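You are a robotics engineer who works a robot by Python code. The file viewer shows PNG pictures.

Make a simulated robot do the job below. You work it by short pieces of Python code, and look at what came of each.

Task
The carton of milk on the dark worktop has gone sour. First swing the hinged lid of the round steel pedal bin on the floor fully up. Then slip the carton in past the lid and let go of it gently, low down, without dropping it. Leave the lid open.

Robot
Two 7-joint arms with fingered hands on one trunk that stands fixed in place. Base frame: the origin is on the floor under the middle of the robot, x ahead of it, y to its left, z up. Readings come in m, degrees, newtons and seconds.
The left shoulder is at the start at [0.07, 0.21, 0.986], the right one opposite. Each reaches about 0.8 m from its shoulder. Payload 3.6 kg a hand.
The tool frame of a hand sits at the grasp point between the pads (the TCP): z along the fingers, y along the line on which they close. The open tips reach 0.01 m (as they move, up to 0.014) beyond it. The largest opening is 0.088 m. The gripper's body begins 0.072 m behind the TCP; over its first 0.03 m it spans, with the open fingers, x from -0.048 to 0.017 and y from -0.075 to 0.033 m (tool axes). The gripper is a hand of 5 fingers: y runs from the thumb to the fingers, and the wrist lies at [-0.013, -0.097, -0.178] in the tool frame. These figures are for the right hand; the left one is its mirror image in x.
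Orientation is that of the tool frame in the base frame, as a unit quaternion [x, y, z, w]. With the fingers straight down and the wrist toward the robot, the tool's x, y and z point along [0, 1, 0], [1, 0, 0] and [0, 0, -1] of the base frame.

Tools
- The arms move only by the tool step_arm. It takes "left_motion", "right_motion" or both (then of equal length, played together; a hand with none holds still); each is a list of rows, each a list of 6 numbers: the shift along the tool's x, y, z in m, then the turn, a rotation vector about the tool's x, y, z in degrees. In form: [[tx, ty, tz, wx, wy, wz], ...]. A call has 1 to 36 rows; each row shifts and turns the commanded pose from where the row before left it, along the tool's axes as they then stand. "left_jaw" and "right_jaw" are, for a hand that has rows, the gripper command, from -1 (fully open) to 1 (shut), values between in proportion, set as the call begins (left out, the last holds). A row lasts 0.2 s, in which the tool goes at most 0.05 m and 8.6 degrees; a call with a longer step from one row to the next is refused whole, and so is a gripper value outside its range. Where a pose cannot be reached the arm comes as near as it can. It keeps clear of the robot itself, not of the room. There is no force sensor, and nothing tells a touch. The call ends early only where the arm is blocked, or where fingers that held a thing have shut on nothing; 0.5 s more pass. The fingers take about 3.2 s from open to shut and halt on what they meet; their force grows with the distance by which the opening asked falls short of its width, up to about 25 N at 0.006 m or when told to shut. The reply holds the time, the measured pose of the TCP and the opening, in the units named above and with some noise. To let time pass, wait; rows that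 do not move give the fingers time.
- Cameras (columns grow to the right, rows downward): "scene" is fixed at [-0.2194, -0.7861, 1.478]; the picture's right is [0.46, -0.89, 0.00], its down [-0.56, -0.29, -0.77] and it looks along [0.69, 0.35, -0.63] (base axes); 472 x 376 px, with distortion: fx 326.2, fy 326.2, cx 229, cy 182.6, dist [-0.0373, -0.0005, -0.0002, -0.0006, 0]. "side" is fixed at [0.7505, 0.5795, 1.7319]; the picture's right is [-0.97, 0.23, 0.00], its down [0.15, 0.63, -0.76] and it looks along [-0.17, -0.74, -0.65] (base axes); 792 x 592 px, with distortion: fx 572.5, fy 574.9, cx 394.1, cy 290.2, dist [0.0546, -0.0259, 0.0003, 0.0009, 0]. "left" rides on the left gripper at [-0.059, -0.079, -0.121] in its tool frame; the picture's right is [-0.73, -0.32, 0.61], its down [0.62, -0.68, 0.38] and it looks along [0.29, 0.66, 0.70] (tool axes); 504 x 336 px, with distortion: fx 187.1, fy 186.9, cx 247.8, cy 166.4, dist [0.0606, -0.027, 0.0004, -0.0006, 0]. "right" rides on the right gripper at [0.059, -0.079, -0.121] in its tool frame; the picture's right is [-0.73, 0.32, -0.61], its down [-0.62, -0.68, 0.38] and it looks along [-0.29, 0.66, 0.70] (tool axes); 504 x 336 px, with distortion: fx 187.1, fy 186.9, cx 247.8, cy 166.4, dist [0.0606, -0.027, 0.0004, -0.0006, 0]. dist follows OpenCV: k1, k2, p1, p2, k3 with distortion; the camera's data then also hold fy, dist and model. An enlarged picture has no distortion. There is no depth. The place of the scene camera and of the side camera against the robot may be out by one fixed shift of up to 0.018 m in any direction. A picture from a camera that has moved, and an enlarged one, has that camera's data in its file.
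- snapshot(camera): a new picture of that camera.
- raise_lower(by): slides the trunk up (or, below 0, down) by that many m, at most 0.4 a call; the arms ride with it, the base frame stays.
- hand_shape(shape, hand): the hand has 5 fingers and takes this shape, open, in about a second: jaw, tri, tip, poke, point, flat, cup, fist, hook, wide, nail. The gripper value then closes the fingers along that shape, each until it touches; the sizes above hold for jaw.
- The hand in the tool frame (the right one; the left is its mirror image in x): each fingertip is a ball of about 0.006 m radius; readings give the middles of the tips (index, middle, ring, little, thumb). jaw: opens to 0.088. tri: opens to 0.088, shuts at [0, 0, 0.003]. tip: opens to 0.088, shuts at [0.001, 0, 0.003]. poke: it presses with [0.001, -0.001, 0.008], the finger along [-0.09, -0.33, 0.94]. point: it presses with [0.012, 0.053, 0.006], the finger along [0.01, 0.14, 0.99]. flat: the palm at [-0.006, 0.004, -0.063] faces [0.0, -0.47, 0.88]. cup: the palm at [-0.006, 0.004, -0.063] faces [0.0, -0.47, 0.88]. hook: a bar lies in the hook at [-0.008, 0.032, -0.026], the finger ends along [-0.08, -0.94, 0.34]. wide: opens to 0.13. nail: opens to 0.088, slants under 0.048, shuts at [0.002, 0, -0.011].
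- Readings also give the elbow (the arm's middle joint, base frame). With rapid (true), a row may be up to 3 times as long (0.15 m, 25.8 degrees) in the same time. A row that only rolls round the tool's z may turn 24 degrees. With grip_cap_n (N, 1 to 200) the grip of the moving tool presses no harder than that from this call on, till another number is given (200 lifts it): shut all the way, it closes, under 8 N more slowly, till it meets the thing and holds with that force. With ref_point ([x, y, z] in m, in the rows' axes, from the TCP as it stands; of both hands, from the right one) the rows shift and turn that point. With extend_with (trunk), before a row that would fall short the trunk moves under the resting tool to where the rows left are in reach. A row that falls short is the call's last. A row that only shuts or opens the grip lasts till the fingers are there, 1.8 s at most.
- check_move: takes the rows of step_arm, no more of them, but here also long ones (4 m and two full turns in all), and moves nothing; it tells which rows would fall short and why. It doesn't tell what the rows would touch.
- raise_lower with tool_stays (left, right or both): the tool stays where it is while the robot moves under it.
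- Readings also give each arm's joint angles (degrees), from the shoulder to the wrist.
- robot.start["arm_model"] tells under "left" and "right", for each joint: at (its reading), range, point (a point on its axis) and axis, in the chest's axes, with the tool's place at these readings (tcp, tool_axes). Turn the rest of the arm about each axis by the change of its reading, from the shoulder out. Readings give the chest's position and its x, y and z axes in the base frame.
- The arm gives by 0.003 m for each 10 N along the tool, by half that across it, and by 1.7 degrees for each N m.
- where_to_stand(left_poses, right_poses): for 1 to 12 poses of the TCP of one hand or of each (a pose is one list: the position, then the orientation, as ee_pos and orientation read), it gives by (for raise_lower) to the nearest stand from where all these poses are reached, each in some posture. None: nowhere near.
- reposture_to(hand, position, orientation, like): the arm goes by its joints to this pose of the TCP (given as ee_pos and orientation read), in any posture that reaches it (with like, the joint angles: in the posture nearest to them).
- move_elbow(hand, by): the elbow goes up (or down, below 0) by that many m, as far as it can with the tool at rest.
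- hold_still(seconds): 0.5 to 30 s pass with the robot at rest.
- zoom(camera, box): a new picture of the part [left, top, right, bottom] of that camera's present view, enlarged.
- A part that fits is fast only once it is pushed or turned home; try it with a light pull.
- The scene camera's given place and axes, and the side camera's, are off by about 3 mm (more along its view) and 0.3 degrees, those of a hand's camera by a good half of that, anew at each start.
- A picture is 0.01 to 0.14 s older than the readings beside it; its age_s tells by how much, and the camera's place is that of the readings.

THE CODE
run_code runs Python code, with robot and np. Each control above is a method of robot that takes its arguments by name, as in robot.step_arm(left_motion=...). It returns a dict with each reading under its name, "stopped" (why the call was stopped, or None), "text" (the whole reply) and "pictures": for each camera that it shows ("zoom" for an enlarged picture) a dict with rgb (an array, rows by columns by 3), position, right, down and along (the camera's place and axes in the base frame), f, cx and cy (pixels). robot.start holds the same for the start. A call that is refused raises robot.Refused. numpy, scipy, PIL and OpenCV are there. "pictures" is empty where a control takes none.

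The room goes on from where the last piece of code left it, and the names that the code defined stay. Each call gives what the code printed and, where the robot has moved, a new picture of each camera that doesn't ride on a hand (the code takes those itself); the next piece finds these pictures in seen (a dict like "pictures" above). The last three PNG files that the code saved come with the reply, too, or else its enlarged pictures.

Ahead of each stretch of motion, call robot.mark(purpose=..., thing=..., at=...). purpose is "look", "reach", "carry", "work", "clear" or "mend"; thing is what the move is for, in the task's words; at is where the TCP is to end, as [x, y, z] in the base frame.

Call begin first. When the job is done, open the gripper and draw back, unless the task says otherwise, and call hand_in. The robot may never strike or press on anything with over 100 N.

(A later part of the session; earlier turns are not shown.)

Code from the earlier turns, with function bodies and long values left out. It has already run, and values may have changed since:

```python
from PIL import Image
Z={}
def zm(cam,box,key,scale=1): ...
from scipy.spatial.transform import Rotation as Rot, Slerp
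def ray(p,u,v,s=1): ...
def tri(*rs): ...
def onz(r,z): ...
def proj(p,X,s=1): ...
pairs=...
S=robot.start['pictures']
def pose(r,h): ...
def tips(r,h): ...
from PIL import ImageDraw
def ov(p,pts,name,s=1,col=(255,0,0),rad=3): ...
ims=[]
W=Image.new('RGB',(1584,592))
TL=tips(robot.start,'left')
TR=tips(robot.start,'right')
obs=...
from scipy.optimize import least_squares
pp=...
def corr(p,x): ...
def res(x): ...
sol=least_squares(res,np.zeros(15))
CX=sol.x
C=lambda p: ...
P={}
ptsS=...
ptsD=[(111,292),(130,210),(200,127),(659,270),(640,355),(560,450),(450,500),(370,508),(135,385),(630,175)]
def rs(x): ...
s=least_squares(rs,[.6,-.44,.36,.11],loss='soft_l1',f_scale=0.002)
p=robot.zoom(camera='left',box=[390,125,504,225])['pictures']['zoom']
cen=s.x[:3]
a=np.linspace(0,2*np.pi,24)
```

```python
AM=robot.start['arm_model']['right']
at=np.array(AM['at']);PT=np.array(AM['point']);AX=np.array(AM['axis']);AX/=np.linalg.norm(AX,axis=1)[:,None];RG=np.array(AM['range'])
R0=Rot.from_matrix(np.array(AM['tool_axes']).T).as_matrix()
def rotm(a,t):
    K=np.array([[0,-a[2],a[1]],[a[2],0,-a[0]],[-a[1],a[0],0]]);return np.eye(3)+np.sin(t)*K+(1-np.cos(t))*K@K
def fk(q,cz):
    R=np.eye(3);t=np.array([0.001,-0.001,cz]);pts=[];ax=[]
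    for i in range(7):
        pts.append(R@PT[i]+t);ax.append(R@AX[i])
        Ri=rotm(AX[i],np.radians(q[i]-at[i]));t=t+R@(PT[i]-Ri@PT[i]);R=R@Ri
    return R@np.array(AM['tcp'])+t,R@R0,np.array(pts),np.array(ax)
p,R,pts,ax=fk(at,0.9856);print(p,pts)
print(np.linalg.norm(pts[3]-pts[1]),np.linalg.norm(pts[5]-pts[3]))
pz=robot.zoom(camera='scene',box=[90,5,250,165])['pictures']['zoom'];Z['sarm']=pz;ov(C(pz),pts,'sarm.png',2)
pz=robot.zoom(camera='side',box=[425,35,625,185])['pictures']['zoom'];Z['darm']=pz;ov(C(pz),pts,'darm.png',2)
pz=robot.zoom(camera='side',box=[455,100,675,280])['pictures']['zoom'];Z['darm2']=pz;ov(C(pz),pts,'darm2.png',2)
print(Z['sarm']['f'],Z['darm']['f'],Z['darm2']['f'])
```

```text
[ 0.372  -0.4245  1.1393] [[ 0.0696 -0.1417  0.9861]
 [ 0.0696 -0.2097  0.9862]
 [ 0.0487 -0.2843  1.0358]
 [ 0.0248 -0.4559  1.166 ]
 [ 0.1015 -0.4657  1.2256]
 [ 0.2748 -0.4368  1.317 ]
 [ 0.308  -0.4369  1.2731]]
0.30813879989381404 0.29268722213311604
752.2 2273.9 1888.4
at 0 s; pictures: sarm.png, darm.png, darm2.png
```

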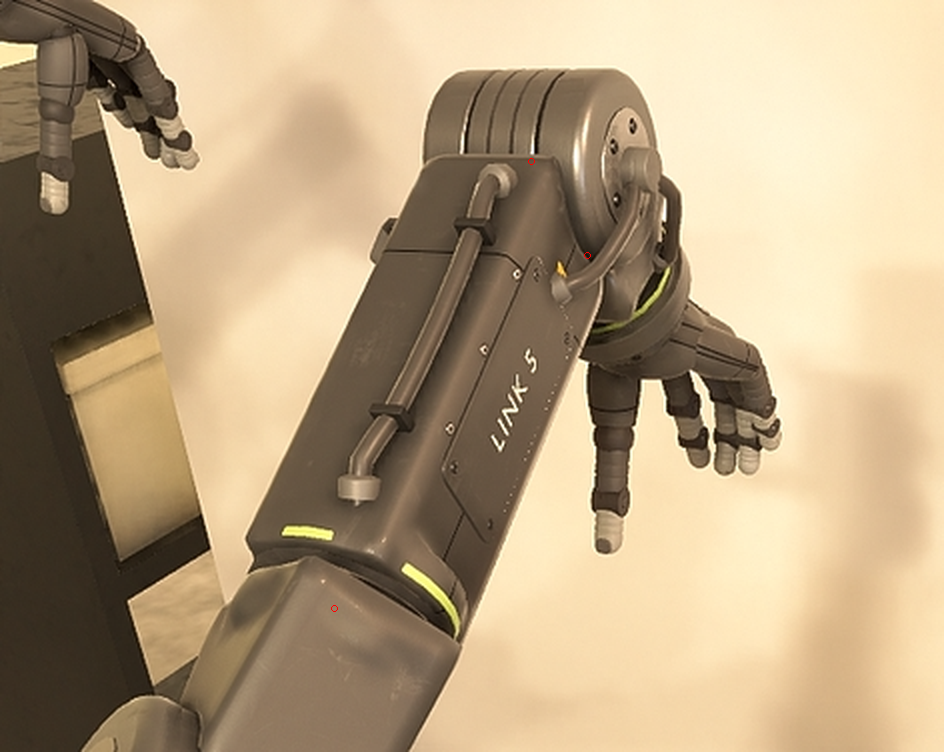

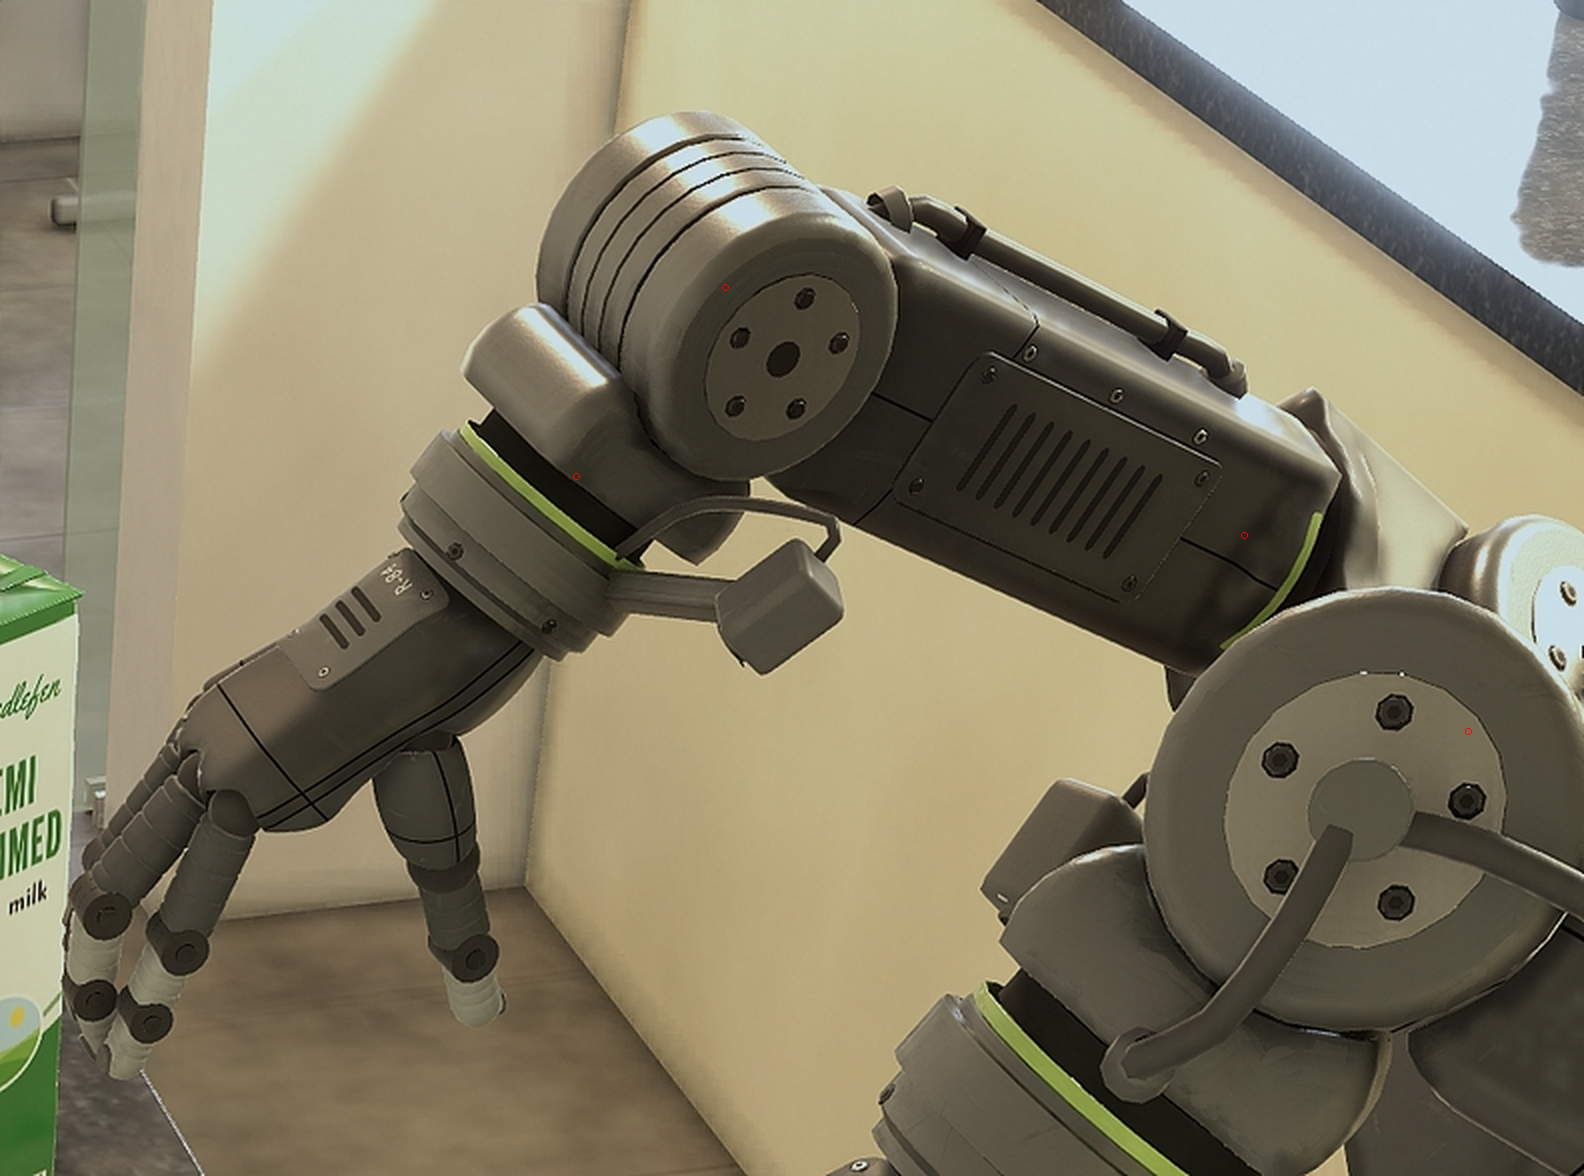

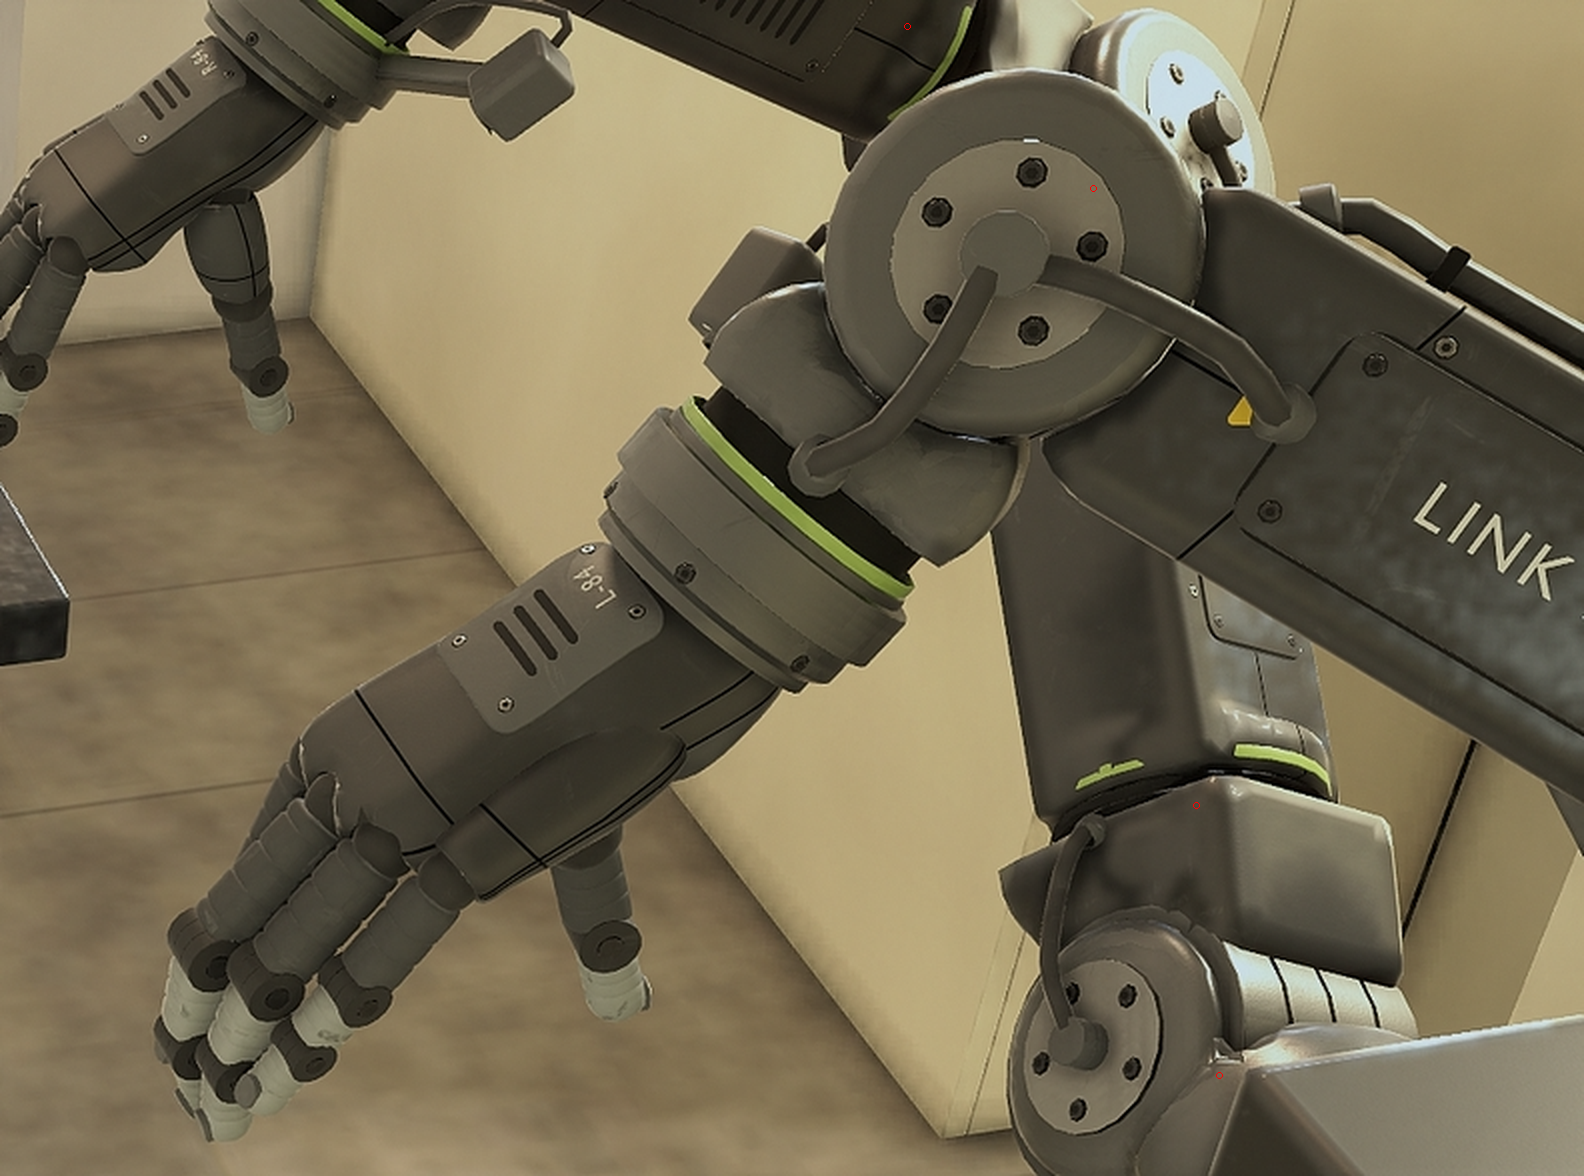

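```python
BC=np.array([0.5987,-0.4441,0.0]);az=np.radians(45.4)
U=np.array([np.cos(az),np.sin(az),0]);V=np.array([U[1],-U[0],0]);UP=np.array([0,0,1.])
def loc(X): X=np.atleast_2d(X)-BC;return np.stack([X@U,X@V,X[:,2]],1)
print(loc([P['tabL'],P['tabR'],P['hL'],P['hR']]))
print(loc([onz(ray(C(Z['dt']),*uv),0.3595) for uv in [(213,153),(161,255),(175,283),(440,427),(485,420),(569,345),(370,267)]]))
print('hinge block',[loc(o+d*((BC+U*-0.126-o)@U)/(d@U)) for o,d in [ray(C(Z['sh']),*uv,2) for uv in [(275,342),(268,502),(642,230),(625,398)]]])
def rows_from(p0,R0_,poses):
    rows=[];p,R=p0,R0_
    for p1,R1 in poses:
        rows.append([float(v) for v in list(R.inv().apply(p1-p))+list((R.inv()*R1).as_rotvec(degrees=True))]);p,R=p1,R1
    return rows
def side_R(azd,pitch,roll=0):
    a=np.radians(azd);b=np.radians(pitch)
    z=np.array([np.cos(a)*np.cos(b),np.sin(a)*np.cos(b),-np.sin(b)]);y=np.array([np.cos(a)*np.sin(b),np.sin(a)*np.sin(b),np.cos(b)])
    return Rot.from_matrix(np.stack([np.cross(y,z),y,z],1))*Rot.from_euler('z',roll,degrees=True)
H=BC+U*-0.121+UP*0.358
G=BC+U*0.136+V*-0.015+UP*0.358
def arc(G,R,th,H=H,k=1.):
    return H+Rot.from_rotvec(V*th,degrees=True).apply(G-H),Rot.from_rotvec(V*th*k,degrees=True)*R
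print(arc(G,side_R(-50,20),90)[0])
p0,Rs=pose(robot.start,'right')
for dz in (0.4,0.46):
  for a_,b_ in ((-50,20),(-55,15)):
    Rg=side_R(a_,b_)
    poses=[(G-V*0.08,Rg),(G,Rg)]+[arc(G,Rg,t) for t in range(10,120,10)]
    poses=[(p+UP*dz,R) for p,R in poses]
    r=robot.check_move(right_motion=rows_from(p0,Rs,poses));print(dz,a_,b_,r['text'])
print(r.keys())
```

```text
[[ 0.1458 -0.0337  0.3591]
 [ 0.1452  0.0329  0.3599]
 [-0.1197 -0.0341  0.3663]
 [-0.1192  0.033   0.366 ]]
[[ 0.1192  0.0385  0.3595]
 [ 0.1414  0.0337  0.3595]
 [ 0.1448  0.0281  0.3595]
 [ 0.1446 -0.0287  0.3595]
 [ 0.1393 -0.0346  0.3595]
 [ 0.1191 -0.0386  0.3595]
 [ 0.1242  0.0006  0.3595]]
hinge block [array([[-0.126 , -0.0348,  0.3684]]), array([[-0.126 , -0.0341,  0.3213]]), array([[-0.126 ,  0.0314,  0.37  ]]), array([[-0.126 ,  0.0319,  0.3207]])]
[ 0.5031 -0.5197  0.615 ]
0.4 -50 20 right hand would fall short: row 1, 2, 3, 4, 5, 6, 7, 8, 9, 10, 11, 12, 13 (row 1: joint 2, 6 at its end (1 is at the shoulder); short by 0.181 m and 32.0 degrees; another posture of the arm reaches the last pose; with extend_with the robot looks for a place from which the rows are in reach)
right fingertips at the last pose, as now bent (base frame): [[0.424, -0.626, 0.989], [0.427, -0.623, 0.975], [0.426, -0.617, 0.962], [0.415, -0.605, 0.95], [0.46, -0.539, 1.019]]
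0.4 -55 15 right hand would fall short: row 1, 2, 3, 4, 5, 6, 7, 8, 9, 10, 11, 12, 13 (row 1: joint 2, 6 at its end (1 is at the shoulder); short by 0.199 m and 38.0 degrees; another posture of the arm reaches the last pose; with extend_with the robot looks for a place from which the rows are in reach)
right fingertips at the last pose, as now bent (base frame): [[0.42, -0.623, 0.988], [0.422, -0.62, 0.975], [0.421, -0.613, 0.962], [0.409, -0.6, 0.952], [0.464, -0.541, 1.02]]
0.46 -50 20 right hand would fall short: row 1, 2, 3, 4, 5, 6, 7, 8, 9, 10, 11, 12, 13 (row 1: joint 2, 6 at its end (1 is at the shoulder); short by 0.153 m and 30.0 degrees; another posture of the arm reaches the last pose; with extend_with the robot looks for a place from which the rows are in reach)
right fingertips at the last pose, as now bent (base frame): [[0.423, -0.626, 1.049], [0.426, -0.623, 1.035], [0.426, -0.617, 1.022], [0.415, -0.605, 1.01], [0.46, -0.539, 1.079]]
0.46 -55 15 right hand would fall short: row 1, 2, 3, 4, 5, 6, 7, 8, 9, 10, 11, 12, 13 (row 1: joint 2, 6 at its end (1 is at the shoulder); short by 0.171 m and 36.0 degrees; another posture of the arm reaches the last pose; with extend_with the robot looks for a place from which the rows are in reach)
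right fingertips at the last pose, as now bent (base frame): [[0.42, -0.623, 1.048], [0.422, -0.62, 1.035], [0.421, -0.613, 1.022], [0.409, -0.599, 1.012], [0.464, -0.54, 1.08]]
dict_keys(['stopped', 'text', 'right hand would fall short', 'right fingertips at the last pose, as now bent (base frame)', 'pictures'])
at 0 s; pictures: scene, side
```

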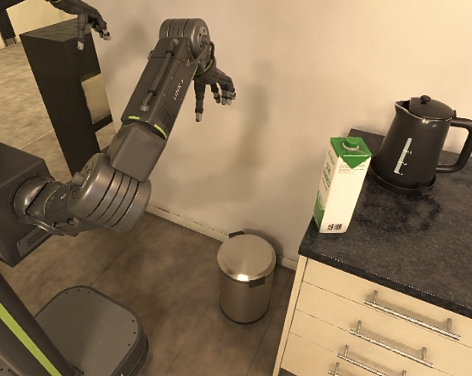

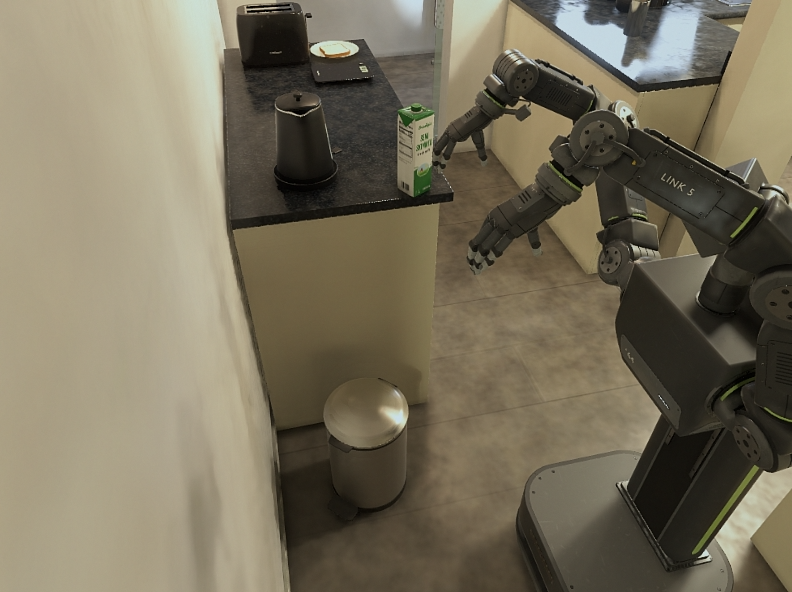

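```python
def jac(q,cz):
    p,R,pts,ax=fk(q,cz);return p,R,pts,np.vstack([np.cross(ax,p-pts).T,ax.T*0.3])
def ik(p,R,cz,q0,it=60,marg=0):
    q=np.array(q0,float);Rm=R.as_matrix()
    for _ in range(it):
        pp_,RR,pts,J=jac(q,cz);e=np.r_[p-pp_,0.3*Rot.from_matrix(Rm@RR.T).as_rotvec()]
        if np.linalg.norm(e)<1e-4: break
        dq=J.T@np.linalg.solve(J@J.T+1e-4*np.eye(6),e)
        lock=((q<=RG[:,0]+marg)&(dq<0))|((q>=RG[:,1]-marg)&(dq>0))
        if lock.any():
            J[:,lock]=0;dq=J.T@np.linalg.solve(J@J.T+1e-4*np.eye(6),e)
        dq=np.degrees(dq);dq*=min(1,20/np.abs(dq).max());q=np.clip(q+dq,RG[:,0]+marg,RG[:,1]-marg)
    return q,np.linalg.norm(e)
rng=np.random.default_rng(0)
def allik(p,R,cz,n=60):
    out=[]
    for _ in range(n):
        q,e=ik(p,R,cz,rng.uniform(RG[:,0],RG[:,1]))
        if e<5e-4 and all(np.abs(q-o).max()>18 for o in out): out.append(q)
    out.sort(key=lambda q:(np.sign(q[5]),q[2]))
    for q in out: print('  ',q.round(0),'elbow',fk(q,cz)[2][3].round(2))
    return out
def down_R(azd,tilt=0):
    a=np.radians(azd);y=np.array([np.cos(a),np.sin(a),0]);z=-UP
    return Rot.from_matrix(np.stack([np.cross(y,z),y,z],1))*Rot.from_euler('x',tilt,degrees=True)
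Rg=side_R(-48,20)
print('tab');allik(G,Rg,0.586)
print('tab pre');allik(G-V*0.06,Rg,0.586)
print('tab 105');allik(*arc(G,Rg,105),0.586)
CC=np.array([0.3875,-0.7428,1.1215])
for a_ in (-62.3,27.7):
    print('carton',a_);allik(CC-UP*0.028,down_R(a_),1.25)
for a_ in (-62,-30,0):
    R=down_R(a_);print('bin',a_);allik(BC+R.apply([0,0.035,0])+UP*0.21,R,0.56)
```

```text
tab
   [ 38.  21. -42.  64. -70. -74.  99.] elbow [ 0.27 -0.3   0.37]
   [ 33.  12. -24.  64. -86. -64.  97.] elbow [ 0.26 -0.26  0.35]
   [  30.   -5.    5.   64. -116.  -46.  101.] elbow [ 0.25 -0.19  0.34]
   [  35.  -19.   32.   64. -155.  -35.  119.] elbow [ 0.26 -0.12  0.36]
   [ 86. -21. 145.  64.  78. -69. 169.] elbow [ 0.36 -0.12  0.54]
   [ 42.  24. -52.  64. 117.  79. -79.] elbow [ 0.28 -0.31  0.39]
   [ 30.  -1.  -1.  64.  71.  50. -81.] elbow [ 0.25 -0.2   0.34]
   [ 31. -12.  18.  64.  47.  40. -72.] elbow [ 0.25 -0.15  0.34]
   [ 37. -22.  37.  64.  16.  34. -56.] elbow [ 0.26 -0.11  0.37]
   [  87.  -20.  146.   64. -103.   70.  -11.] elbow [ 0.36 -0.12  0.55]
tab pre
   [ 32.  20. -42.  77. -72. -81.  92.] elbow [ 0.24 -0.3   0.35]
   [ 24.   9. -22.  77. -89. -67.  90.] elbow [ 0.22 -0.25  0.32]
   [  21.  -12.    5.   77. -119.  -46.   96.] elbow [ 0.2  -0.15  0.32]
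   [  24.  -23.   21.   77. -142.  -36.  108.] elbow [ 0.21 -0.1   0.34]
   [ 32.  20. -42.  77. 108.  81. -88.] elbow [ 0.24 -0.3   0.35]
   [ 23.   5. -17.  77.  86.  62. -90.] elbow [ 0.21 -0.23  0.31]
   [ 21. -13.   6.  77.  59.  45. -84.] elbow [ 0.21 -0.15  0.32]
   [ 24. -23.  21.  77.  37.  36. -72.] elbow [ 0.21 -0.1   0.34]
tab 105
code10:13: RuntimeWarning: divide by zero encountered in scalar divide
  dq=np.degrees(dq);dq*=min(1,20/np.abs(dq).max());q=np.clip(q+dq,RG[:,0]+marg,RG[:,1]-marg)
   [  -9.  145.  -25.  125.   29.  -67. -115.] elbow [ 0.13 -0.4   0.82]
   [   4.  125.  -21.  125.   25.  -78. -136.] elbow [ 0.09 -0.47  0.76]
   [ 30.  19.  32. 125. -24. -78. 111.] elbow [ 0.23 -0.32  0.35]
   [ 52.  -8.  50. 125. -30. -61.  76.] elbow [ 0.32 -0.19  0.41]
   [ 74. -20.  70. 125. -26. -49.  49.] elbow [ 0.36 -0.13  0.51]
   [141.  -6. 131. 125.  20. -43. -56.] elbow [ 0.28 -0.2   0.81]
   [158.  14. 146. 125.  29. -55. -89.] elbow [ 0.2  -0.3   0.85]
   [   9.  118.  -22.  125. -158.   81.   37.] elbow [ 0.08 -0.49  0.72]
   [ 27.  24.  30. 125. 157.  80. -64.] elbow [ 0.22 -0.35  0.35]
   [ 38.   7.  38. 125. 152.  71. -83.] elbow [ 0.27 -0.27  0.36]
   [  60.  -13.   57.  125.  151.   56. -113.] elbow [ 0.34 -0.16  0.45]
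   [ 156.   11.  144.  125. -152.   53.   94.] elbow [ 0.21 -0.29  0.85]
carton -62.3
   [ 124.   94. -116.   70.   61.  -67.   42.] elbow [ 0.08 -0.52  1.24]
   [ 93.  94. -89.  70.  64. -65.  43.] elbow [ 0.08 -0.52  1.25]
   [ -39.  139.  -49.   70. -163.  -20.   -9.] elbow [ 0.22 -0.43  1.41]
   [-31. 133. -43.  70. 162. -20.  15.] elbow [ 0.19 -0.45  1.41]
   [ 33.  97. -38.  70.  72. -59.  45.] elbow [ 0.08 -0.52  1.28]
   [-14. 120. -31.  70. 110. -33.  45.] elbow [ 0.13 -0.48  1.38]
   [  6. 105. -26.  70.  84. -50.  48.] elbow [ 0.09 -0.51  1.32]
   [  4.  74.  26.  70.  43. -79.  32.] elbow [ 0.1  -0.51  1.18]
   [-41.  85.  51.  70.  60. -69.  41.] elbow [ 0.08 -0.52  1.24]
   [-66.  86.  72.  70.  62. -67.  42.] elbow [ 0.08 -0.52  1.25]
   [ 93.  26.  89.  70. -71. -60. -40.] elbow [ 0.33 -0.37  1.27]
   [ 141.   41.  131.   70. -164.  -20.   -9.] elbow [ 0.22 -0.43  1.41]
   [  74.   94.  -72.   70. -114.   64. -137.] elbow [ 0.08 -0.52  1.26]
   [-49. 145. -58.  70.  52.  26. 149.] elbow [ 0.26 -0.41  1.39]
   [  49.   95.  -50.   70. -111.   62. -135.] elbow [ 0.08 -0.52  1.27]
   [-39. 139. -49.  70.  15.  20. 172.] elbow [ 0.22 -0.43  1.41]
   [ -34.  135.  -45.   70.   -7.   20. -172.] elbow [ 0.2  -0.44  1.41]
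   [ -38.   85.   48.   70. -121.   69. -139.] elbow [ 0.08 -0.52  1.23]
   [ 68.  31.  67.  70. 138.  80. 154.] elbow [ 0.31 -0.39  1.17]
   [ 84.  27.  81.  70. 119.  68. 144.] elbow [ 0.33 -0.37  1.23]
   [112.  28. 106.  70.  87.  43. 137.] elbow [ 0.31 -0.38  1.34]
   [128.  34. 120.  70.  58.  28. 146.] elbow [ 0.27 -0.4   1.39]
   [141.  41. 131.  70.  15.  20. 172.] elbow [ 0.22 -0.43  1.41]
   [ 160.   55.  145.   70.  -55.   27. -141.] elbow [ 0.15 -0.47  1.39]
carton 27.7
bin -62
   [  95.   38. -146.   58.   78.  -45.  100.] elbow [ 0.32 -0.39  0.56]
   [  85.   45. -121.   58.   63.  -55.   96.] elbow [ 0.3  -0.41  0.53]
   [ 52.  44. -52.  58.  27. -73.  76.] elbow [ 0.27 -0.4   0.43]
   [ 40.  27.  -8.  58.  -4. -77.  56.] elbow [ 0.27 -0.34  0.37]
   [ 47.   3.  38.  58. -43. -66.  31.] elbow [ 0.31 -0.24  0.37]
   [  95.   39. -145.   58. -102.   46.  -80.] elbow [ 0.32 -0.39  0.56]
   [  87.   44. -125.   58. -115.   54.  -83.] elbow [ 0.3  -0.41  0.53]
   [  46.   39.  -35.   58. -164.   76. -110.] elbow [ 0.27 -0.39  0.41]
   [  41.   17.   10.   58.  160.   75. -135.] elbow [ 0.28 -0.3   0.36]
   [  47.    3.   39.   58.  136.   66. -150.] elbow [ 0.31 -0.24  0.37]
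   [  72.   -9.   93.   58.   93.   40. -164.] elbow [ 0.36 -0.19  0.46]
   [  92.    1.  137.   58.   30.   19. -142.] elbow [ 0.38 -0.23  0.55]
   [  95.    5.  146.   58.    8.   17. -127.] elbow [ 0.38 -0.25  0.56]
bin -30
   [  97.   43. -147.   61.   77.  -25.   73.] elbow [ 0.31 -0.41  0.56]
   [  88.   49. -127.   61.   68.  -33.   67.] elbow [ 0.29 -0.43  0.54]
   [  76.   53. -102.   61.   59.  -41.   61.] elbow [ 0.27 -0.44  0.51]
   [ 66.  53. -84.  61.  52. -46.  56.] elbow [ 0.26 -0.44  0.48]
   [ 47.  47. -44.  61.  36. -57.  42.] elbow [ 0.25 -0.42  0.42]
   [ 39.  15.  20.  61.  -4. -66.   5.] elbow [ 0.28 -0.3   0.35]
   [ 48.   2.  46.  61. -24. -62. -13.] elbow [ 0.31 -0.24  0.37]
   [ 71.  -7.  92.  61. -53. -46. -38.] elbow [ 0.36 -0.2   0.46]
   [ 97.   8. 147.  61. -89. -16. -58.] elbow [ 0.37 -0.27  0.57]
   [  97.   43. -147.   61. -102.   25. -107.] elbow [ 0.31 -0.41  0.56]
   [  84.   51. -116.   61. -116.   37. -115.] elbow [ 0.28 -0.43  0.52]
   [  71.   53.  -92.   61. -125.   44. -122.] elbow [ 0.27 -0.44  0.49]
   [  52.   50.  -56.   61. -138.   53. -133.] elbow [ 0.25 -0.43  0.44]
   [  42.   43.  -32.   61. -150.   59. -143.] elbow [ 0.25 -0.41  0.4 ]
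   [  37.   32.   -9.   61. -163.   64. -155.] elbow [ 0.25 -0.37  0.37]
   [ 51.  -1.  55.  61. 151.  60. 162.] elbow [ 0.32 -0.23  0.38]
   [ 81.  -5. 111.  61. 116.  36. 133.] elbow [ 0.37 -0.21  0.5 ]
   [ 97.   8. 147.  61.  90.  16. 123.] elbow [ 0.37 -0.27  0.57]
bin 0
   [  95.   44. -147.   56.  143.  -15.  -17.] elbow [ 0.3  -0.41  0.56]
   [  85.   51. -122.   56.  108.  -22.    1.] elbow [ 0.28 -0.43  0.53]
   [ 55.  51. -59.  56.  71. -43.   1.] elbow [ 0.25 -0.43  0.45]
   [ 45.  45. -34.  56.  57. -51.  -5.] elbow [ 0.25 -0.41  0.42]
   [ 39.  30.   0.  56.  34. -63. -19.] elbow [ 0.26 -0.36  0.37]
   [ 46.  11.  38.  56.   3. -70. -41.] elbow [ 0.3  -0.28  0.37]
   [ 58.   2.  66.  56. -20. -67. -57.] elbow [ 0.33 -0.25  0.41]
   [ 94.  12. 145.  56. -82. -36. -89.] elbow [ 0.37 -0.29  0.56]
   [  94.   45. -146.   56.  -39.   15.  164.] elbow [ 0.3  -0.41  0.56]
   [  39.   31.   -2.   56. -144.   62.  163.] elbow [ 0.26 -0.37  0.37]
   [ 59.   1.  69.  56. 158.  67. 121.] elbow [ 0.34 -0.24  0.41]
   [ 76.   0. 103.  56. 132.  56. 105.] elbow [ 0.37 -0.24  0.48]
   [ 93.  11. 142.  56. 101.  37.  92.] elbow [ 0.37 -0.29  0.56]
at 0 s; pictures: none, as the robot has not moved
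```

```python
import warnings;warnings.filterwarnings('ignore')
HS=np.array([[0.063,-0.087,-0.13,0.022],[-0.013,-0.064,-0.134,0.04],[-0.013,-0.049,-0.114,0.036],[-0.013,-0.025,-0.09,0.03],[0,0.01,-0.068,0.02],[-0.03,0.01,-0.068,0.02],[-0.03,-0.02,-0.08,0.02],[0,-0.045,-0.06,0.016]])
def spheres(q,cz,w=0.065):
    p,R,pts,ax=fk(q,cz);L=[];N=[]
    for t in np.linspace(0.2,1,6): L.append(np.r_[pts[1]+(pts[3]-pts[1])*t,0.06]);N.append('upper')
    for t in np.linspace(0,1,12): L.append(np.r_[pts[4]+(pts[5]-pts[4])*t,0.045]);N.append('fore')
    L.append(np.r_[pts[5],0.05]);N.append('wrist')
    for i,h in enumerate(HS): L.append(np.r_[p+R@h[:3],h[3]]);N.append('cam' if i==0 else 'hand%d'%i)
    for h in ([0.005,w/2+.006,0.002,.007],[-0.023,w/2+.006,0,.007],[-0.036,w/2+.006,-0.014,.007],[0.005,w/2+.012,-0.03,.009],[-0.036,w/2+.012,-0.035,.009],[0,-w/2-.006,0.001,.007]):
        L.append(np.r_[p+R@np.array(h[:3]),h[3]]);N.append('fing')
    return np.array(L),N
def d_wall(X,ri=0.113,ro=0.124,zt=0.356):
    r=np.hypot(*(X[:,:2]-BC[:2]).T);return np.hypot(np.maximum(0,np.maximum(ri-r,r-ro)),np.maximum(0,X[:,2]-zt))
def d_lid(X,th):
    Y=loc(H+Rot.from_rotvec(-V*th,degrees=True).apply(X-H));r=np.hypot(Y[:,0],Y[:,1])
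    return np.hypot(np.maximum(0,r-0.125),np.maximum(0,np.maximum(0.354-Y[:,2],Y[:,2]-0.37)))
def clear(q,cz,th,**k):
    Sx,N=spheres(q,cz,**k);a=d_wall(Sx[:,:3])-Sx[:,3];b=d_lid(Sx[:,:3],th)-Sx[:,3]
    return round(a.min(),3),N[a.argmin()],round(b.min(),3),N[b.argmin()]
def selfmotion(p,R,cz,q0,step=6,n=70):
    q0,e=ik(p,R,cz,q0)
    if e>5e-4: return []
    out=[q0]
    for sg in (1,-1):
        q=q0.copy();prev=None
        for _ in range(n):
            nv=np.linalg.svd(jac(q,cz)[3])[2][-1]
            if prev is None: nv=nv*sg
            elif nv@prev<0: nv=-nv
            prev=nv;q1=q+nv*step
            if (q1<RG[:,0]).any() or (q1>RG[:,1]).any(): break
            q,e=ik(p,R,cz,q1)
            if e>5e-4: break
            out.append(q) if sg==1 else out.insert(0,q)
    return out
for name,q0 in (('out',[70,45,-90,58,55,-50,70]),('in',[72,-7,92,58,-70,-40,-10])):
  for cz in (0.6,0.66):
    for a_ in (-90,-62,-30):
      R=down_R(a_);p=BC+R.apply([-0.005,0.045,0])+UP*0.205
      qs=selfmotion(p,R,cz,q0,12)
      if not qs: print(name,cz,a_,'none');continue
      cl=[clear(q,cz,95) for q in qs];i=np.argmax([min(c[0],c[2]) for c in cl])
      print(name,cz,a_,qs[i].round(),fk(qs[i],cz)[2][3].round(2),cl[i],'n ok',sum(min(c[0],c[2])>0.003 for c in cl),'/',len(cl))
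pre=G-V*0.07+UP*0.4
for q0 in ([24,0,-10,77,-100,-58,92],[23,0,-10,77,80,58,-88]):
    q1,e=ik(pre,Rg,0.9856,q0);print(q1.round(),e)
    for t in np.linspace(0,1,7):
        p,R,pts,_=fk(at+(q1-at)*t,0.9856);print('  ',p.round(2),R[:,2].round(2),R[:,1].round(2))
```

```text
out 0.6 -90 [  79.    4.  131.   37. -161.  -43.   81.] [ 0.36 -0.26  0.53] (np.float64(0.006), 'fing', np.float64(0.077), 'hand2') n ok 14 / 34
out 0.6 -62 [  84.    5.  139.   48. -156.  -20.   47.] [ 0.37 -0.26  0.55] (np.float64(0.006), 'fing', np.float64(0.067), 'hand1') n ok 6 / 35
out 0.6 -30 [ 86.  10. 144.  49. -93. -17. -47.] [ 0.37 -0.28  0.56] (np.float64(0.006), 'fing', np.float64(0.039), 'wrist') n ok 6 / 33
out 0.66 -90 none
out 0.66 -62 [  70.   11.  137.   26. -161.  -26.   59.] [ 0.34 -0.29  0.54] (np.float64(0.006), 'fing', np.float64(0.065), 'fore') n ok 19 / 34
out 0.66 -30 [ 61.   8.  94.  28. -61. -29. -21.] [ 0.33 -0.28  0.51] (np.float64(0.006), 'fing', np.float64(0.039), 'wrist') n ok 8 / 33
in 0.6 -90 [  81.   31. -140.   37.   90.  -59.  110.] [ 0.34 -0.35  0.54] (np.float64(0.006), 'fing', np.float64(0.025), 'fore') n ok 13 / 33
in 0.6 -62 [  86.   35. -146.   48.   83.  -40.   98.] [ 0.33 -0.37  0.56] (np.float64(0.006), 'fing', np.float64(0.007), 'fore') n ok 7 / 36
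in 0.6 -30 [ 86.  10. 145.  49. -94. -16. -47.] [ 0.37 -0.28  0.56] (np.float64(0.006), 'fing', np.float64(0.039), 'wrist') n ok 6 / 34
in 0.66 -90 none
in 0.66 -62 [  70.   11.  135.   26. -158.  -26.   58.] [ 0.34 -0.29  0.54] (np.float64(0.006), 'fing', np.float64(0.065), 'fore') n ok 17 / 33
in 0.66 -30 [  72.   14.  144.   28. -111.  -16.  -23.] [ 0.34 -0.3   0.55] (np.float64(0.006), 'fing', np.float64(0.039), 'wrist') n ok 8 / 33
[  20.   -0.  -11.   79. -101.  -58.   89.] 5.848401873548856e-06
   [ 0.37 -0.42  1.14] [ 0. -0. -1.] [1. 0. 0.]
   [ 0.43 -0.56  1.05] [ 0.11 -0.08 -0.99] [ 0.92 -0.37  0.13]
   [ 0.48 -0.64  0.94] [ 0.17 -0.22 -0.96] [ 0.74 -0.62  0.27]
   [ 0.53 -0.65  0.83] [ 0.2 -0.4 -0.9] [ 0.56 -0.7   0.44]
   [ 0.57 -0.59  0.75] [ 0.27 -0.58 -0.77] [ 0.44 -0.64  0.63]
   [ 0.61 -0.47  0.73] [ 0.41 -0.7  -0.59] [ 0.35 -0.47  0.81]
   [ 0.63 -0.29  0.76] [ 0.63 -0.7  -0.34] [ 0.23 -0.25  0.94]
[ 20.  -0. -11.  79.  79.  58. -91.] 2.2882119646640647e-06
   [ 0.37 -0.42  1.14] [ 0. -0. -1.] [1. 0. 0.]
   [ 0.47 -0.47  1.09] [ 0.38  0.12 -0.92] [0.9  0.18 0.4 ]
   [ 0.56 -0.49  1.03] [ 0.7   0.16 -0.7 ] [0.68 0.17 0.71]
   [ 0.63 -0.49  0.95] [ 0.89  0.04 -0.45] [0.45 0.08 0.89]
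   [ 0.66 -0.46  0.87] [ 0.94 -0.19 -0.28] [ 0.28 -0.02  0.96]
   [ 0.67 -0.39  0.8 ] [ 0.85 -0.48 -0.24] [ 0.21 -0.12  0.97]
   [ 0.63 -0.29  0.76] [ 0.63 -0.7  -0.34] [ 0.23 -0.25  0.94]
at 0 s; pictures: none, as the robot has not moved
```

```python
print('dome top',tri(ray(C(Z['dl']),385,228),ray(C(Z['sl']),465,250,2)))
def ease(n): t=np.arange(1,n+1)/n;return 0.5-0.5*np.cos(np.pi*t)
def bez(ctrl,t):
    c=[np.array(x,float) for x in ctrl]
    while len(c)>1: c=[a+(b-a)*t for a,b in zip(c[:-1],c[1:])]
    return c[0]
def path(ctrl,Ra,Rb,n,rf=lambda t:t):
    d=(Ra.inv()*Rb).as_rotvec()
    return [(bez(ctrl,t),Ra*Rot.from_rotvec(d*rf(t))) for t in ease(n)]
def mx(rows): a=np.array(rows);return len(a),np.linalg.norm(a[:,:3],axis=1).max().round(3),np.linalg.norm(a[:,3:],axis=1).max().round(1)
Rg=side_R(-52,17)
PRE=G-V*0.06+U*0.004
a0=p0-UP*0.4
ap=path([a0,[0.58,-0.43,0.62],PRE+[0.0,0.0,0.10],PRE],Rs,Rg,22)
poses=ap+[(G,Rg)]+[arc(G,Rg,t) for t in range(10,120,10)]
rows=rows_from(a0,Rs,poses);print(mx(rows[:22]))
print(robot.check_move(right_motion=rows)['text'])
q=at.copy()
for p,R in poses:
    q,e=ik(p,R,0.586,q);print(q.round(),round(e,4),fk(q,.586)[2][3].round(2))
```

```text
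dome top (array([ 0.6027, -0.4402,  0.4017]), [0.0043, 0.0043])
(22, np.float64(0.038), np.float64(6.2))
right hand would fall short: row 14, 15, 16, 17, 18, 19, 20, 21, 22, 23, 24, 25, 26, 27, 28, 29, 30, 31, 32, 33, 34 (row 14: joint 2, 6 at its end (1 is at the shoulder); short by 0.029 m and 6.0 degrees; another posture of the arm reaches the last pose; with extend_with the robot looks for a place from which the rows are in reach)
right fingertips at the last pose, as now bent (base frame): [[0.421, -0.624, 0.988], [0.424, -0.621, 0.975], [0.423, -0.615, 0.962], [0.412, -0.602, 0.95], [0.462, -0.539, 1.019]]
[ 23. 125.   8.  94. 124. -80.   9.] 0.0001 [ 0.03 -0.46  0.76]
[ 22. 125.   8.  95. 122. -77.  10.] 0.0 [ 0.03 -0.46  0.76]
[ 21. 125.   7.  97. 120. -74.  12.] 0.0 [ 0.03 -0.46  0.76]
[ 19. 125.   7.  99. 116. -68.  15.] 0.0 [ 0.04 -0.46  0.76]
[ 17. 125.   5. 102. 111. -62.  21.] 0.0 [ 0.05 -0.46  0.77]
[ 13. 127.   4. 106. 105. -54.  29.] 0.0001 [ 0.05 -0.45  0.78]
[  8. 130.   2. 110.  95. -45.  41.] 0.0 [ 0.07 -0.44  0.79]
[  2. 135.   1. 113.  79. -38.  61.] 0.0 [ 0.09 -0.43  0.81]
[ -7. 137.   4. 116.  59. -40.  84.] 0.0 [ 0.12 -0.42  0.81]
[-17. 137.  10. 117.  43. -49. 100.] 0.0 [ 0.16 -0.42  0.8 ]
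[-28. 139.  16. 117.  33. -60. 112.] 0.0 [ 0.21 -0.41  0.78]
[-39. 143.  20. 115.  27. -70. 122.] 0.0 [ 0.25 -0.39  0.76]
[-50. 147.  24. 112.  24. -81. 128.] 0.0 [ 0.29 -0.37  0.74]
[-57. 147.  26. 106.  20. -81. 129.] 0.0302 [ 0.3  -0.37  0.71]
[-63. 147.  30. 100.  17. -81. 129.] 0.0582 [ 0.32 -0.36  0.68]
[-66. 147.  30.  97.  14. -81. 131.] 0.0835 [ 0.32 -0.36  0.67]
[-66. 147.  29.  97.  14. -81. 133.] 0.1082 [ 0.32 -0.36  0.67]
[-66. 147.  27.  97.  13. -81. 135.] 0.1296 [ 0.32 -0.37  0.67]
[-66. 147.  26.  97.  13. -81. 137.] 0.1465 [ 0.32 -0.37  0.67]
[-66. 147.  26.  97.  13. -81. 138.] 0.1587 [ 0.32 -0.37  0.67]
[-66. 147.  25.  97.  13. -81. 138.] 0.166 [ 0.32 -0.37  0.67]
[-66. 147.  25.  97.  13. -81. 139.] 0.1684 [ 0.32 -0.37  0.67]
[-66. 147.  23.  93.  13. -81. 140.] 0.1501 [ 0.32 -0.37  0.67]
[-66. 147.  26.  90.  15. -81. 146.] 0.1316 [ 0.32 -0.37  0.67]
[-66. 147.  29.  86.  18. -81. 152.] 0.1157 [ 0.32 -0.36  0.67]
[-66. 147.  31.  82.  21. -81. 158.] 0.1051 [ 0.32 -0.36  0.67]
[-54. 147.  22.  91.  29. -81. 170.] 0.0948 [ 0.3  -0.37  0.72]
[-46. 147.  20.  94.  38. -81. 172.] 0.0843 [ 0.28 -0.37  0.75]
[-38. 144.  19.  97.  43. -81. 172.] 0.0861 [ 0.25 -0.38  0.77]
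[-30. 125.  22. 106.  31. -81. 172.] 0.0873 [ 0.19 -0.46  0.73]
[-21. 108.  20. 112.  21. -81. 172.] 0.0804 [ 0.13 -0.5   0.67]
[ -0.  98.   6. 116.  20. -81. 172.] 0.1217 [ 0.1  -0.51  0.63]
[ 135.  100. -124.  120.   11.  -81.  172.] 0.0514 [ 0.06 -0.52  0.56]
[ 148.  110. -131.  123.   11.  -81.  172.] 0.0326 [ 0.04 -0.51  0.51]
at 0 s; pictures: scene, side
```

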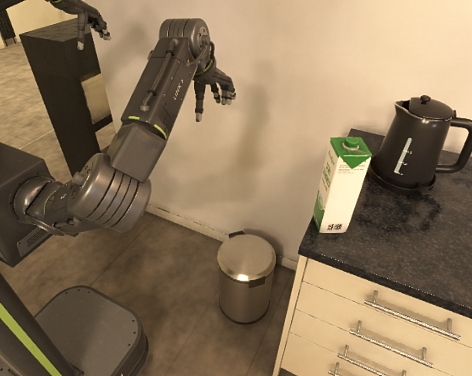

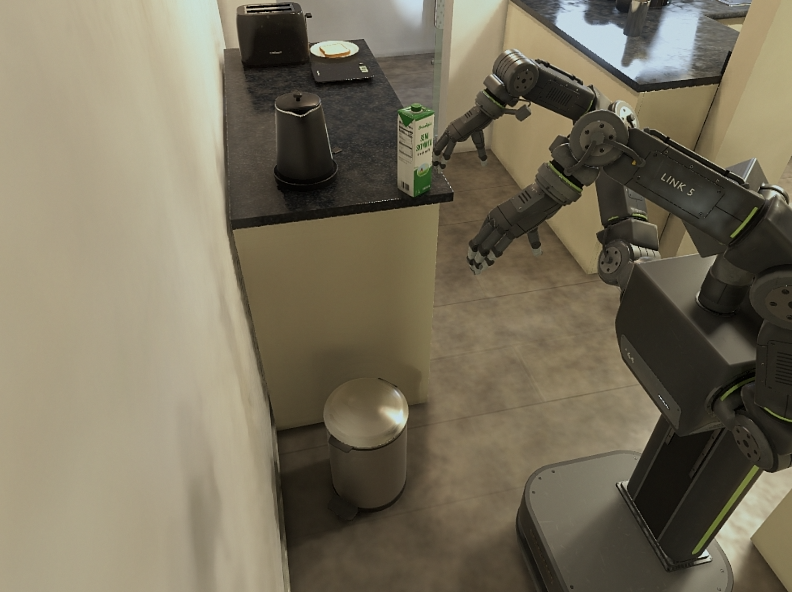

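```python
for k,uv,s in (('dl',(385,228),1),('lb',(568-15,238-8),2)):
    pc=C(Z[k]) if k!='lb' else Z[k]
    print(tri(ray(pc,*uv,s),(BC,UP)))
def sim(q,poses,cz,every=1,th=None):
    for i,(p,R) in enumerate(poses):
        q,e=ik(p,R,cz,q)
        if i%every==0 or i==len(poses)-1 or e>1e-3: print(i,p.round(3),q.round(),round(e,4),'el',fk(q,cz)[2][3].round(2),*(clear(q,cz,th) if th is not None else ()))
    return q
PRE=G-V*0.06+U*0.006+UP*0.005
for q0 in ([23,0,-10,77,80,58,-88],[21,-10,4,77,62,48,-84]):
    q1,e=ik(PRE,Rg,0.586,q0);print(q1.round(),e)
    for t in np.linspace(0,1,9):
        qq=at+(q1-at)*t;p,R,pts,_=fk(qq,0.586);print('  ',p.round(2),pts[3].round(2),*clear(qq,.586,0,w=0.088))
    sim(q1,[(G,Rg)]+[arc(G,Rg,t) for t in range(5,120,5)],0.586,3)
```

```text
(array([ 0.5987, -0.4441,  0.3919]), [0.0, 0.0])
(array([ 0.5991, -0.4439,  0.3952]), [0.0004, 0.0004])
[ 25.  -1. -12.  71.  75.  63. -87.] 2.2719073868731905e-05
   [ 0.37 -0.42  0.74] [ 0.02 -0.46  0.77] 0.379 fing 0.365 fing
   [ 0.45 -0.47  0.71] [ 0.05 -0.5   0.7 ] 0.338 fing 0.324 fing
   [ 0.52 -0.5   0.67] [ 0.09 -0.52  0.62] 0.279 fing 0.265 fing
   [ 0.58 -0.52  0.62] [ 0.12 -0.51  0.54] 0.221 fing 0.206 fing
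   [ 0.63 -0.53  0.56] [ 0.15 -0.48  0.47] 0.156 wrist 0.14 fing
   [ 0.66 -0.51  0.5 ] [ 0.18 -0.43  0.41] 0.051 wrist 0.037 wrist
   [ 0.68 -0.46  0.44] [ 0.21 -0.36  0.36] -0.023 wrist -0.037 wrist
   [ 0.67 -0.38  0.39] [ 0.22 -0.28  0.33] -0.022 hand2 -0.03 hand2
   [ 0.64 -0.29  0.36] [ 0.23 -0.2   0.32] 0.038 fing 0.035 fing
0 [ 0.684 -0.337  0.358] [ 33.   3. -11.  57.  75.  61. -78.] 0.0 el [ 0.26 -0.22  0.35]
3 [ 0.677 -0.343  0.425] [ 34.   1.  -6.  70.  82.  60. -81.] 0.0 el [ 0.26 -0.21  0.35]
6 [ 0.659 -0.361  0.487] [ 35.  -1.  -0.  83.  89.  59. -83.] 0.0 el [ 0.27 -0.2   0.35]
9 [ 0.631 -0.39   0.54 ] [ 36.  -3.   6.  94.  98.  59. -86.] 0.0 el [ 0.27 -0.2   0.36]
12 [ 0.593 -0.428  0.581] [ 39.  -4.  13. 104. 108.  60. -89.] 0.0 el [ 0.28 -0.19  0.37]
15 [ 0.55  -0.472  0.606] [ 42.  -4.  21. 112. 120.  62. -92.] 0.0 el [ 0.29 -0.2   0.38]
18 [ 0.503 -0.52   0.615] [ 45.  -3.  30. 119. 132.  67. -93.] 0.0 el [ 0.3  -0.21  0.39]
21 [ 0.456 -0.567  0.606] [ 47.  -0.  42. 123. 145.  71. -93.] 0.0 el [ 0.31 -0.23  0.4 ]
23 [ 0.427 -0.597  0.591] [ 49.   2.  51. 125. 154.  74. -92.] 0.0 el [ 0.31 -0.24  0.4 ]
[ 24. -11.   2.  71.  59.  54. -82.] 1.9239636636101106e-05
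   [ 0.37 -0.42  0.74] [ 0.02 -0.46  0.77] 0.379 fing 0.365 fing
   [ 0.45 -0.47  0.71] [ 0.06 -0.5   0.69] 0.34 fing 0.326 fing
   [ 0.52 -0.5   0.68] [ 0.09 -0.52  0.61] 0.283 fing 0.269 fing
   [ 0.58 -0.53  0.63] [ 0.13 -0.51  0.53] 0.226 fing 0.211 fing
   [ 0.63 -0.53  0.57] [ 0.16 -0.47  0.45] 0.159 wrist 0.145 fing
   [ 0.66 -0.51  0.5 ] [ 0.19 -0.41  0.39] 0.052 wrist 0.038 wrist
   [ 0.68 -0.46  0.44] [ 0.21 -0.33  0.34] -0.024 wrist -0.038 wrist
   [ 0.67 -0.39  0.39] [ 0.22 -0.25  0.32] -0.025 hand2 -0.033 hand2
   [ 0.64 -0.29  0.36] [ 0.22 -0.15  0.32] 0.038 fing 0.035 fing
0 [ 0.684 -0.337  0.358] [ 33.  -5.   4.  57.  59.  54. -75.] 0.0 el [ 0.26 -0.19  0.35]
3 [ 0.677 -0.343  0.425] [ 34.  -9.   8.  70.  66.  50. -77.] 0.0 el [ 0.26 -0.17  0.35]
6 [ 0.659 -0.361  0.487] [ 36. -13.  14.  82.  74.  47. -81.] 0.0 el [ 0.27 -0.15  0.36]
9 [ 0.631 -0.39   0.54 ] [ 39. -17.  20.  94.  85.  44. -86.] 0.0 el [ 0.28 -0.13  0.38]
12 [ 0.593 -0.428  0.581] [ 44. -19.  27. 104.  99.  43. -94.] 0.0 el [ 0.29 -0.12  0.39]
15 [ 0.55  -0.472  0.606] [  49.  -19.   34.  112.  115.   47. -101.] 0.0 el [ 0.31 -0.13  0.41]
18 [ 0.503 -0.52   0.615] [  54.  -15.   42.  119.  129.   54. -105.] 0.0 el [ 0.33 -0.15  0.43]
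21 [ 0.456 -0.567  0.606] [  58.  -10.   51.  123.  143.   63. -106.] 0.0 el [ 0.34 -0.18  0.44]
23 [ 0.427 -0.597  0.591] [  60.   -6.   59.  125.  151.   68. -105.] 0.0 el [ 0.34 -0.2   0.44]
at 0 s; pictures: none, as the robot has not moved
```

```python
PRE=G-V*0.065+U*0.006+UP*0.003
q1,e=ik(PRE,Rg,0.586,[24,-6,-5,72,68,58,-85])
robot.mark(purpose='reach',thing='lid of the pedal bin',at=[float(v) for v in G])
def show(r):
    p,R=pose(r,'right');print('t',r['time_s'],'stopped',r['stopped'],'p',p,'z',R.as_matrix()[:,2].round(3),'y',R.as_matrix()[:,1].round(3),'w',r['right_width'],'q',r['right_joint angles'],'el',r['right_elbow'],'chest',r['chest position'])
r=robot.reposture_to(hand='right',position=[float(v) for v in PRE+UP*0.4],orientation=[float(v) for v in Rg.as_quat()],like=[float(v) for v in q1]);show(r);print(r['text'])
p,R=pose(r,'right')
if r['stopped'] is None and np.linalg.norm(p-PRE-UP*0.4)<0.006 and min(clear(np.array(r['right_joint angles']),r['chest position'][2]-d,0,w=0.088)[0] for d in (0.3,0.35,0.4))>0.02:
    r=robot.raise_lower(by=-0.4);show(r)
    pz=robot.snapshot(camera='right')['pictures']['right'];ov(pz,np.vstack([P['tabL'],P['tabR'],tips(r,'right')]),'h.png',2)
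```

```text
Traceback (most recent call last):
  File "code14", line 7, in <module>
    r=robot.reposture_to(hand='right',position=[float(v) for v in PRE+UP*0.4],orientation=[float(v) for v in Rg.as_quat()],like=[float(v) for v in q1]);show(r);print(r['text'])
Refused: it found no way there; nothing moved
at 0 s; pictures: scene, side
```

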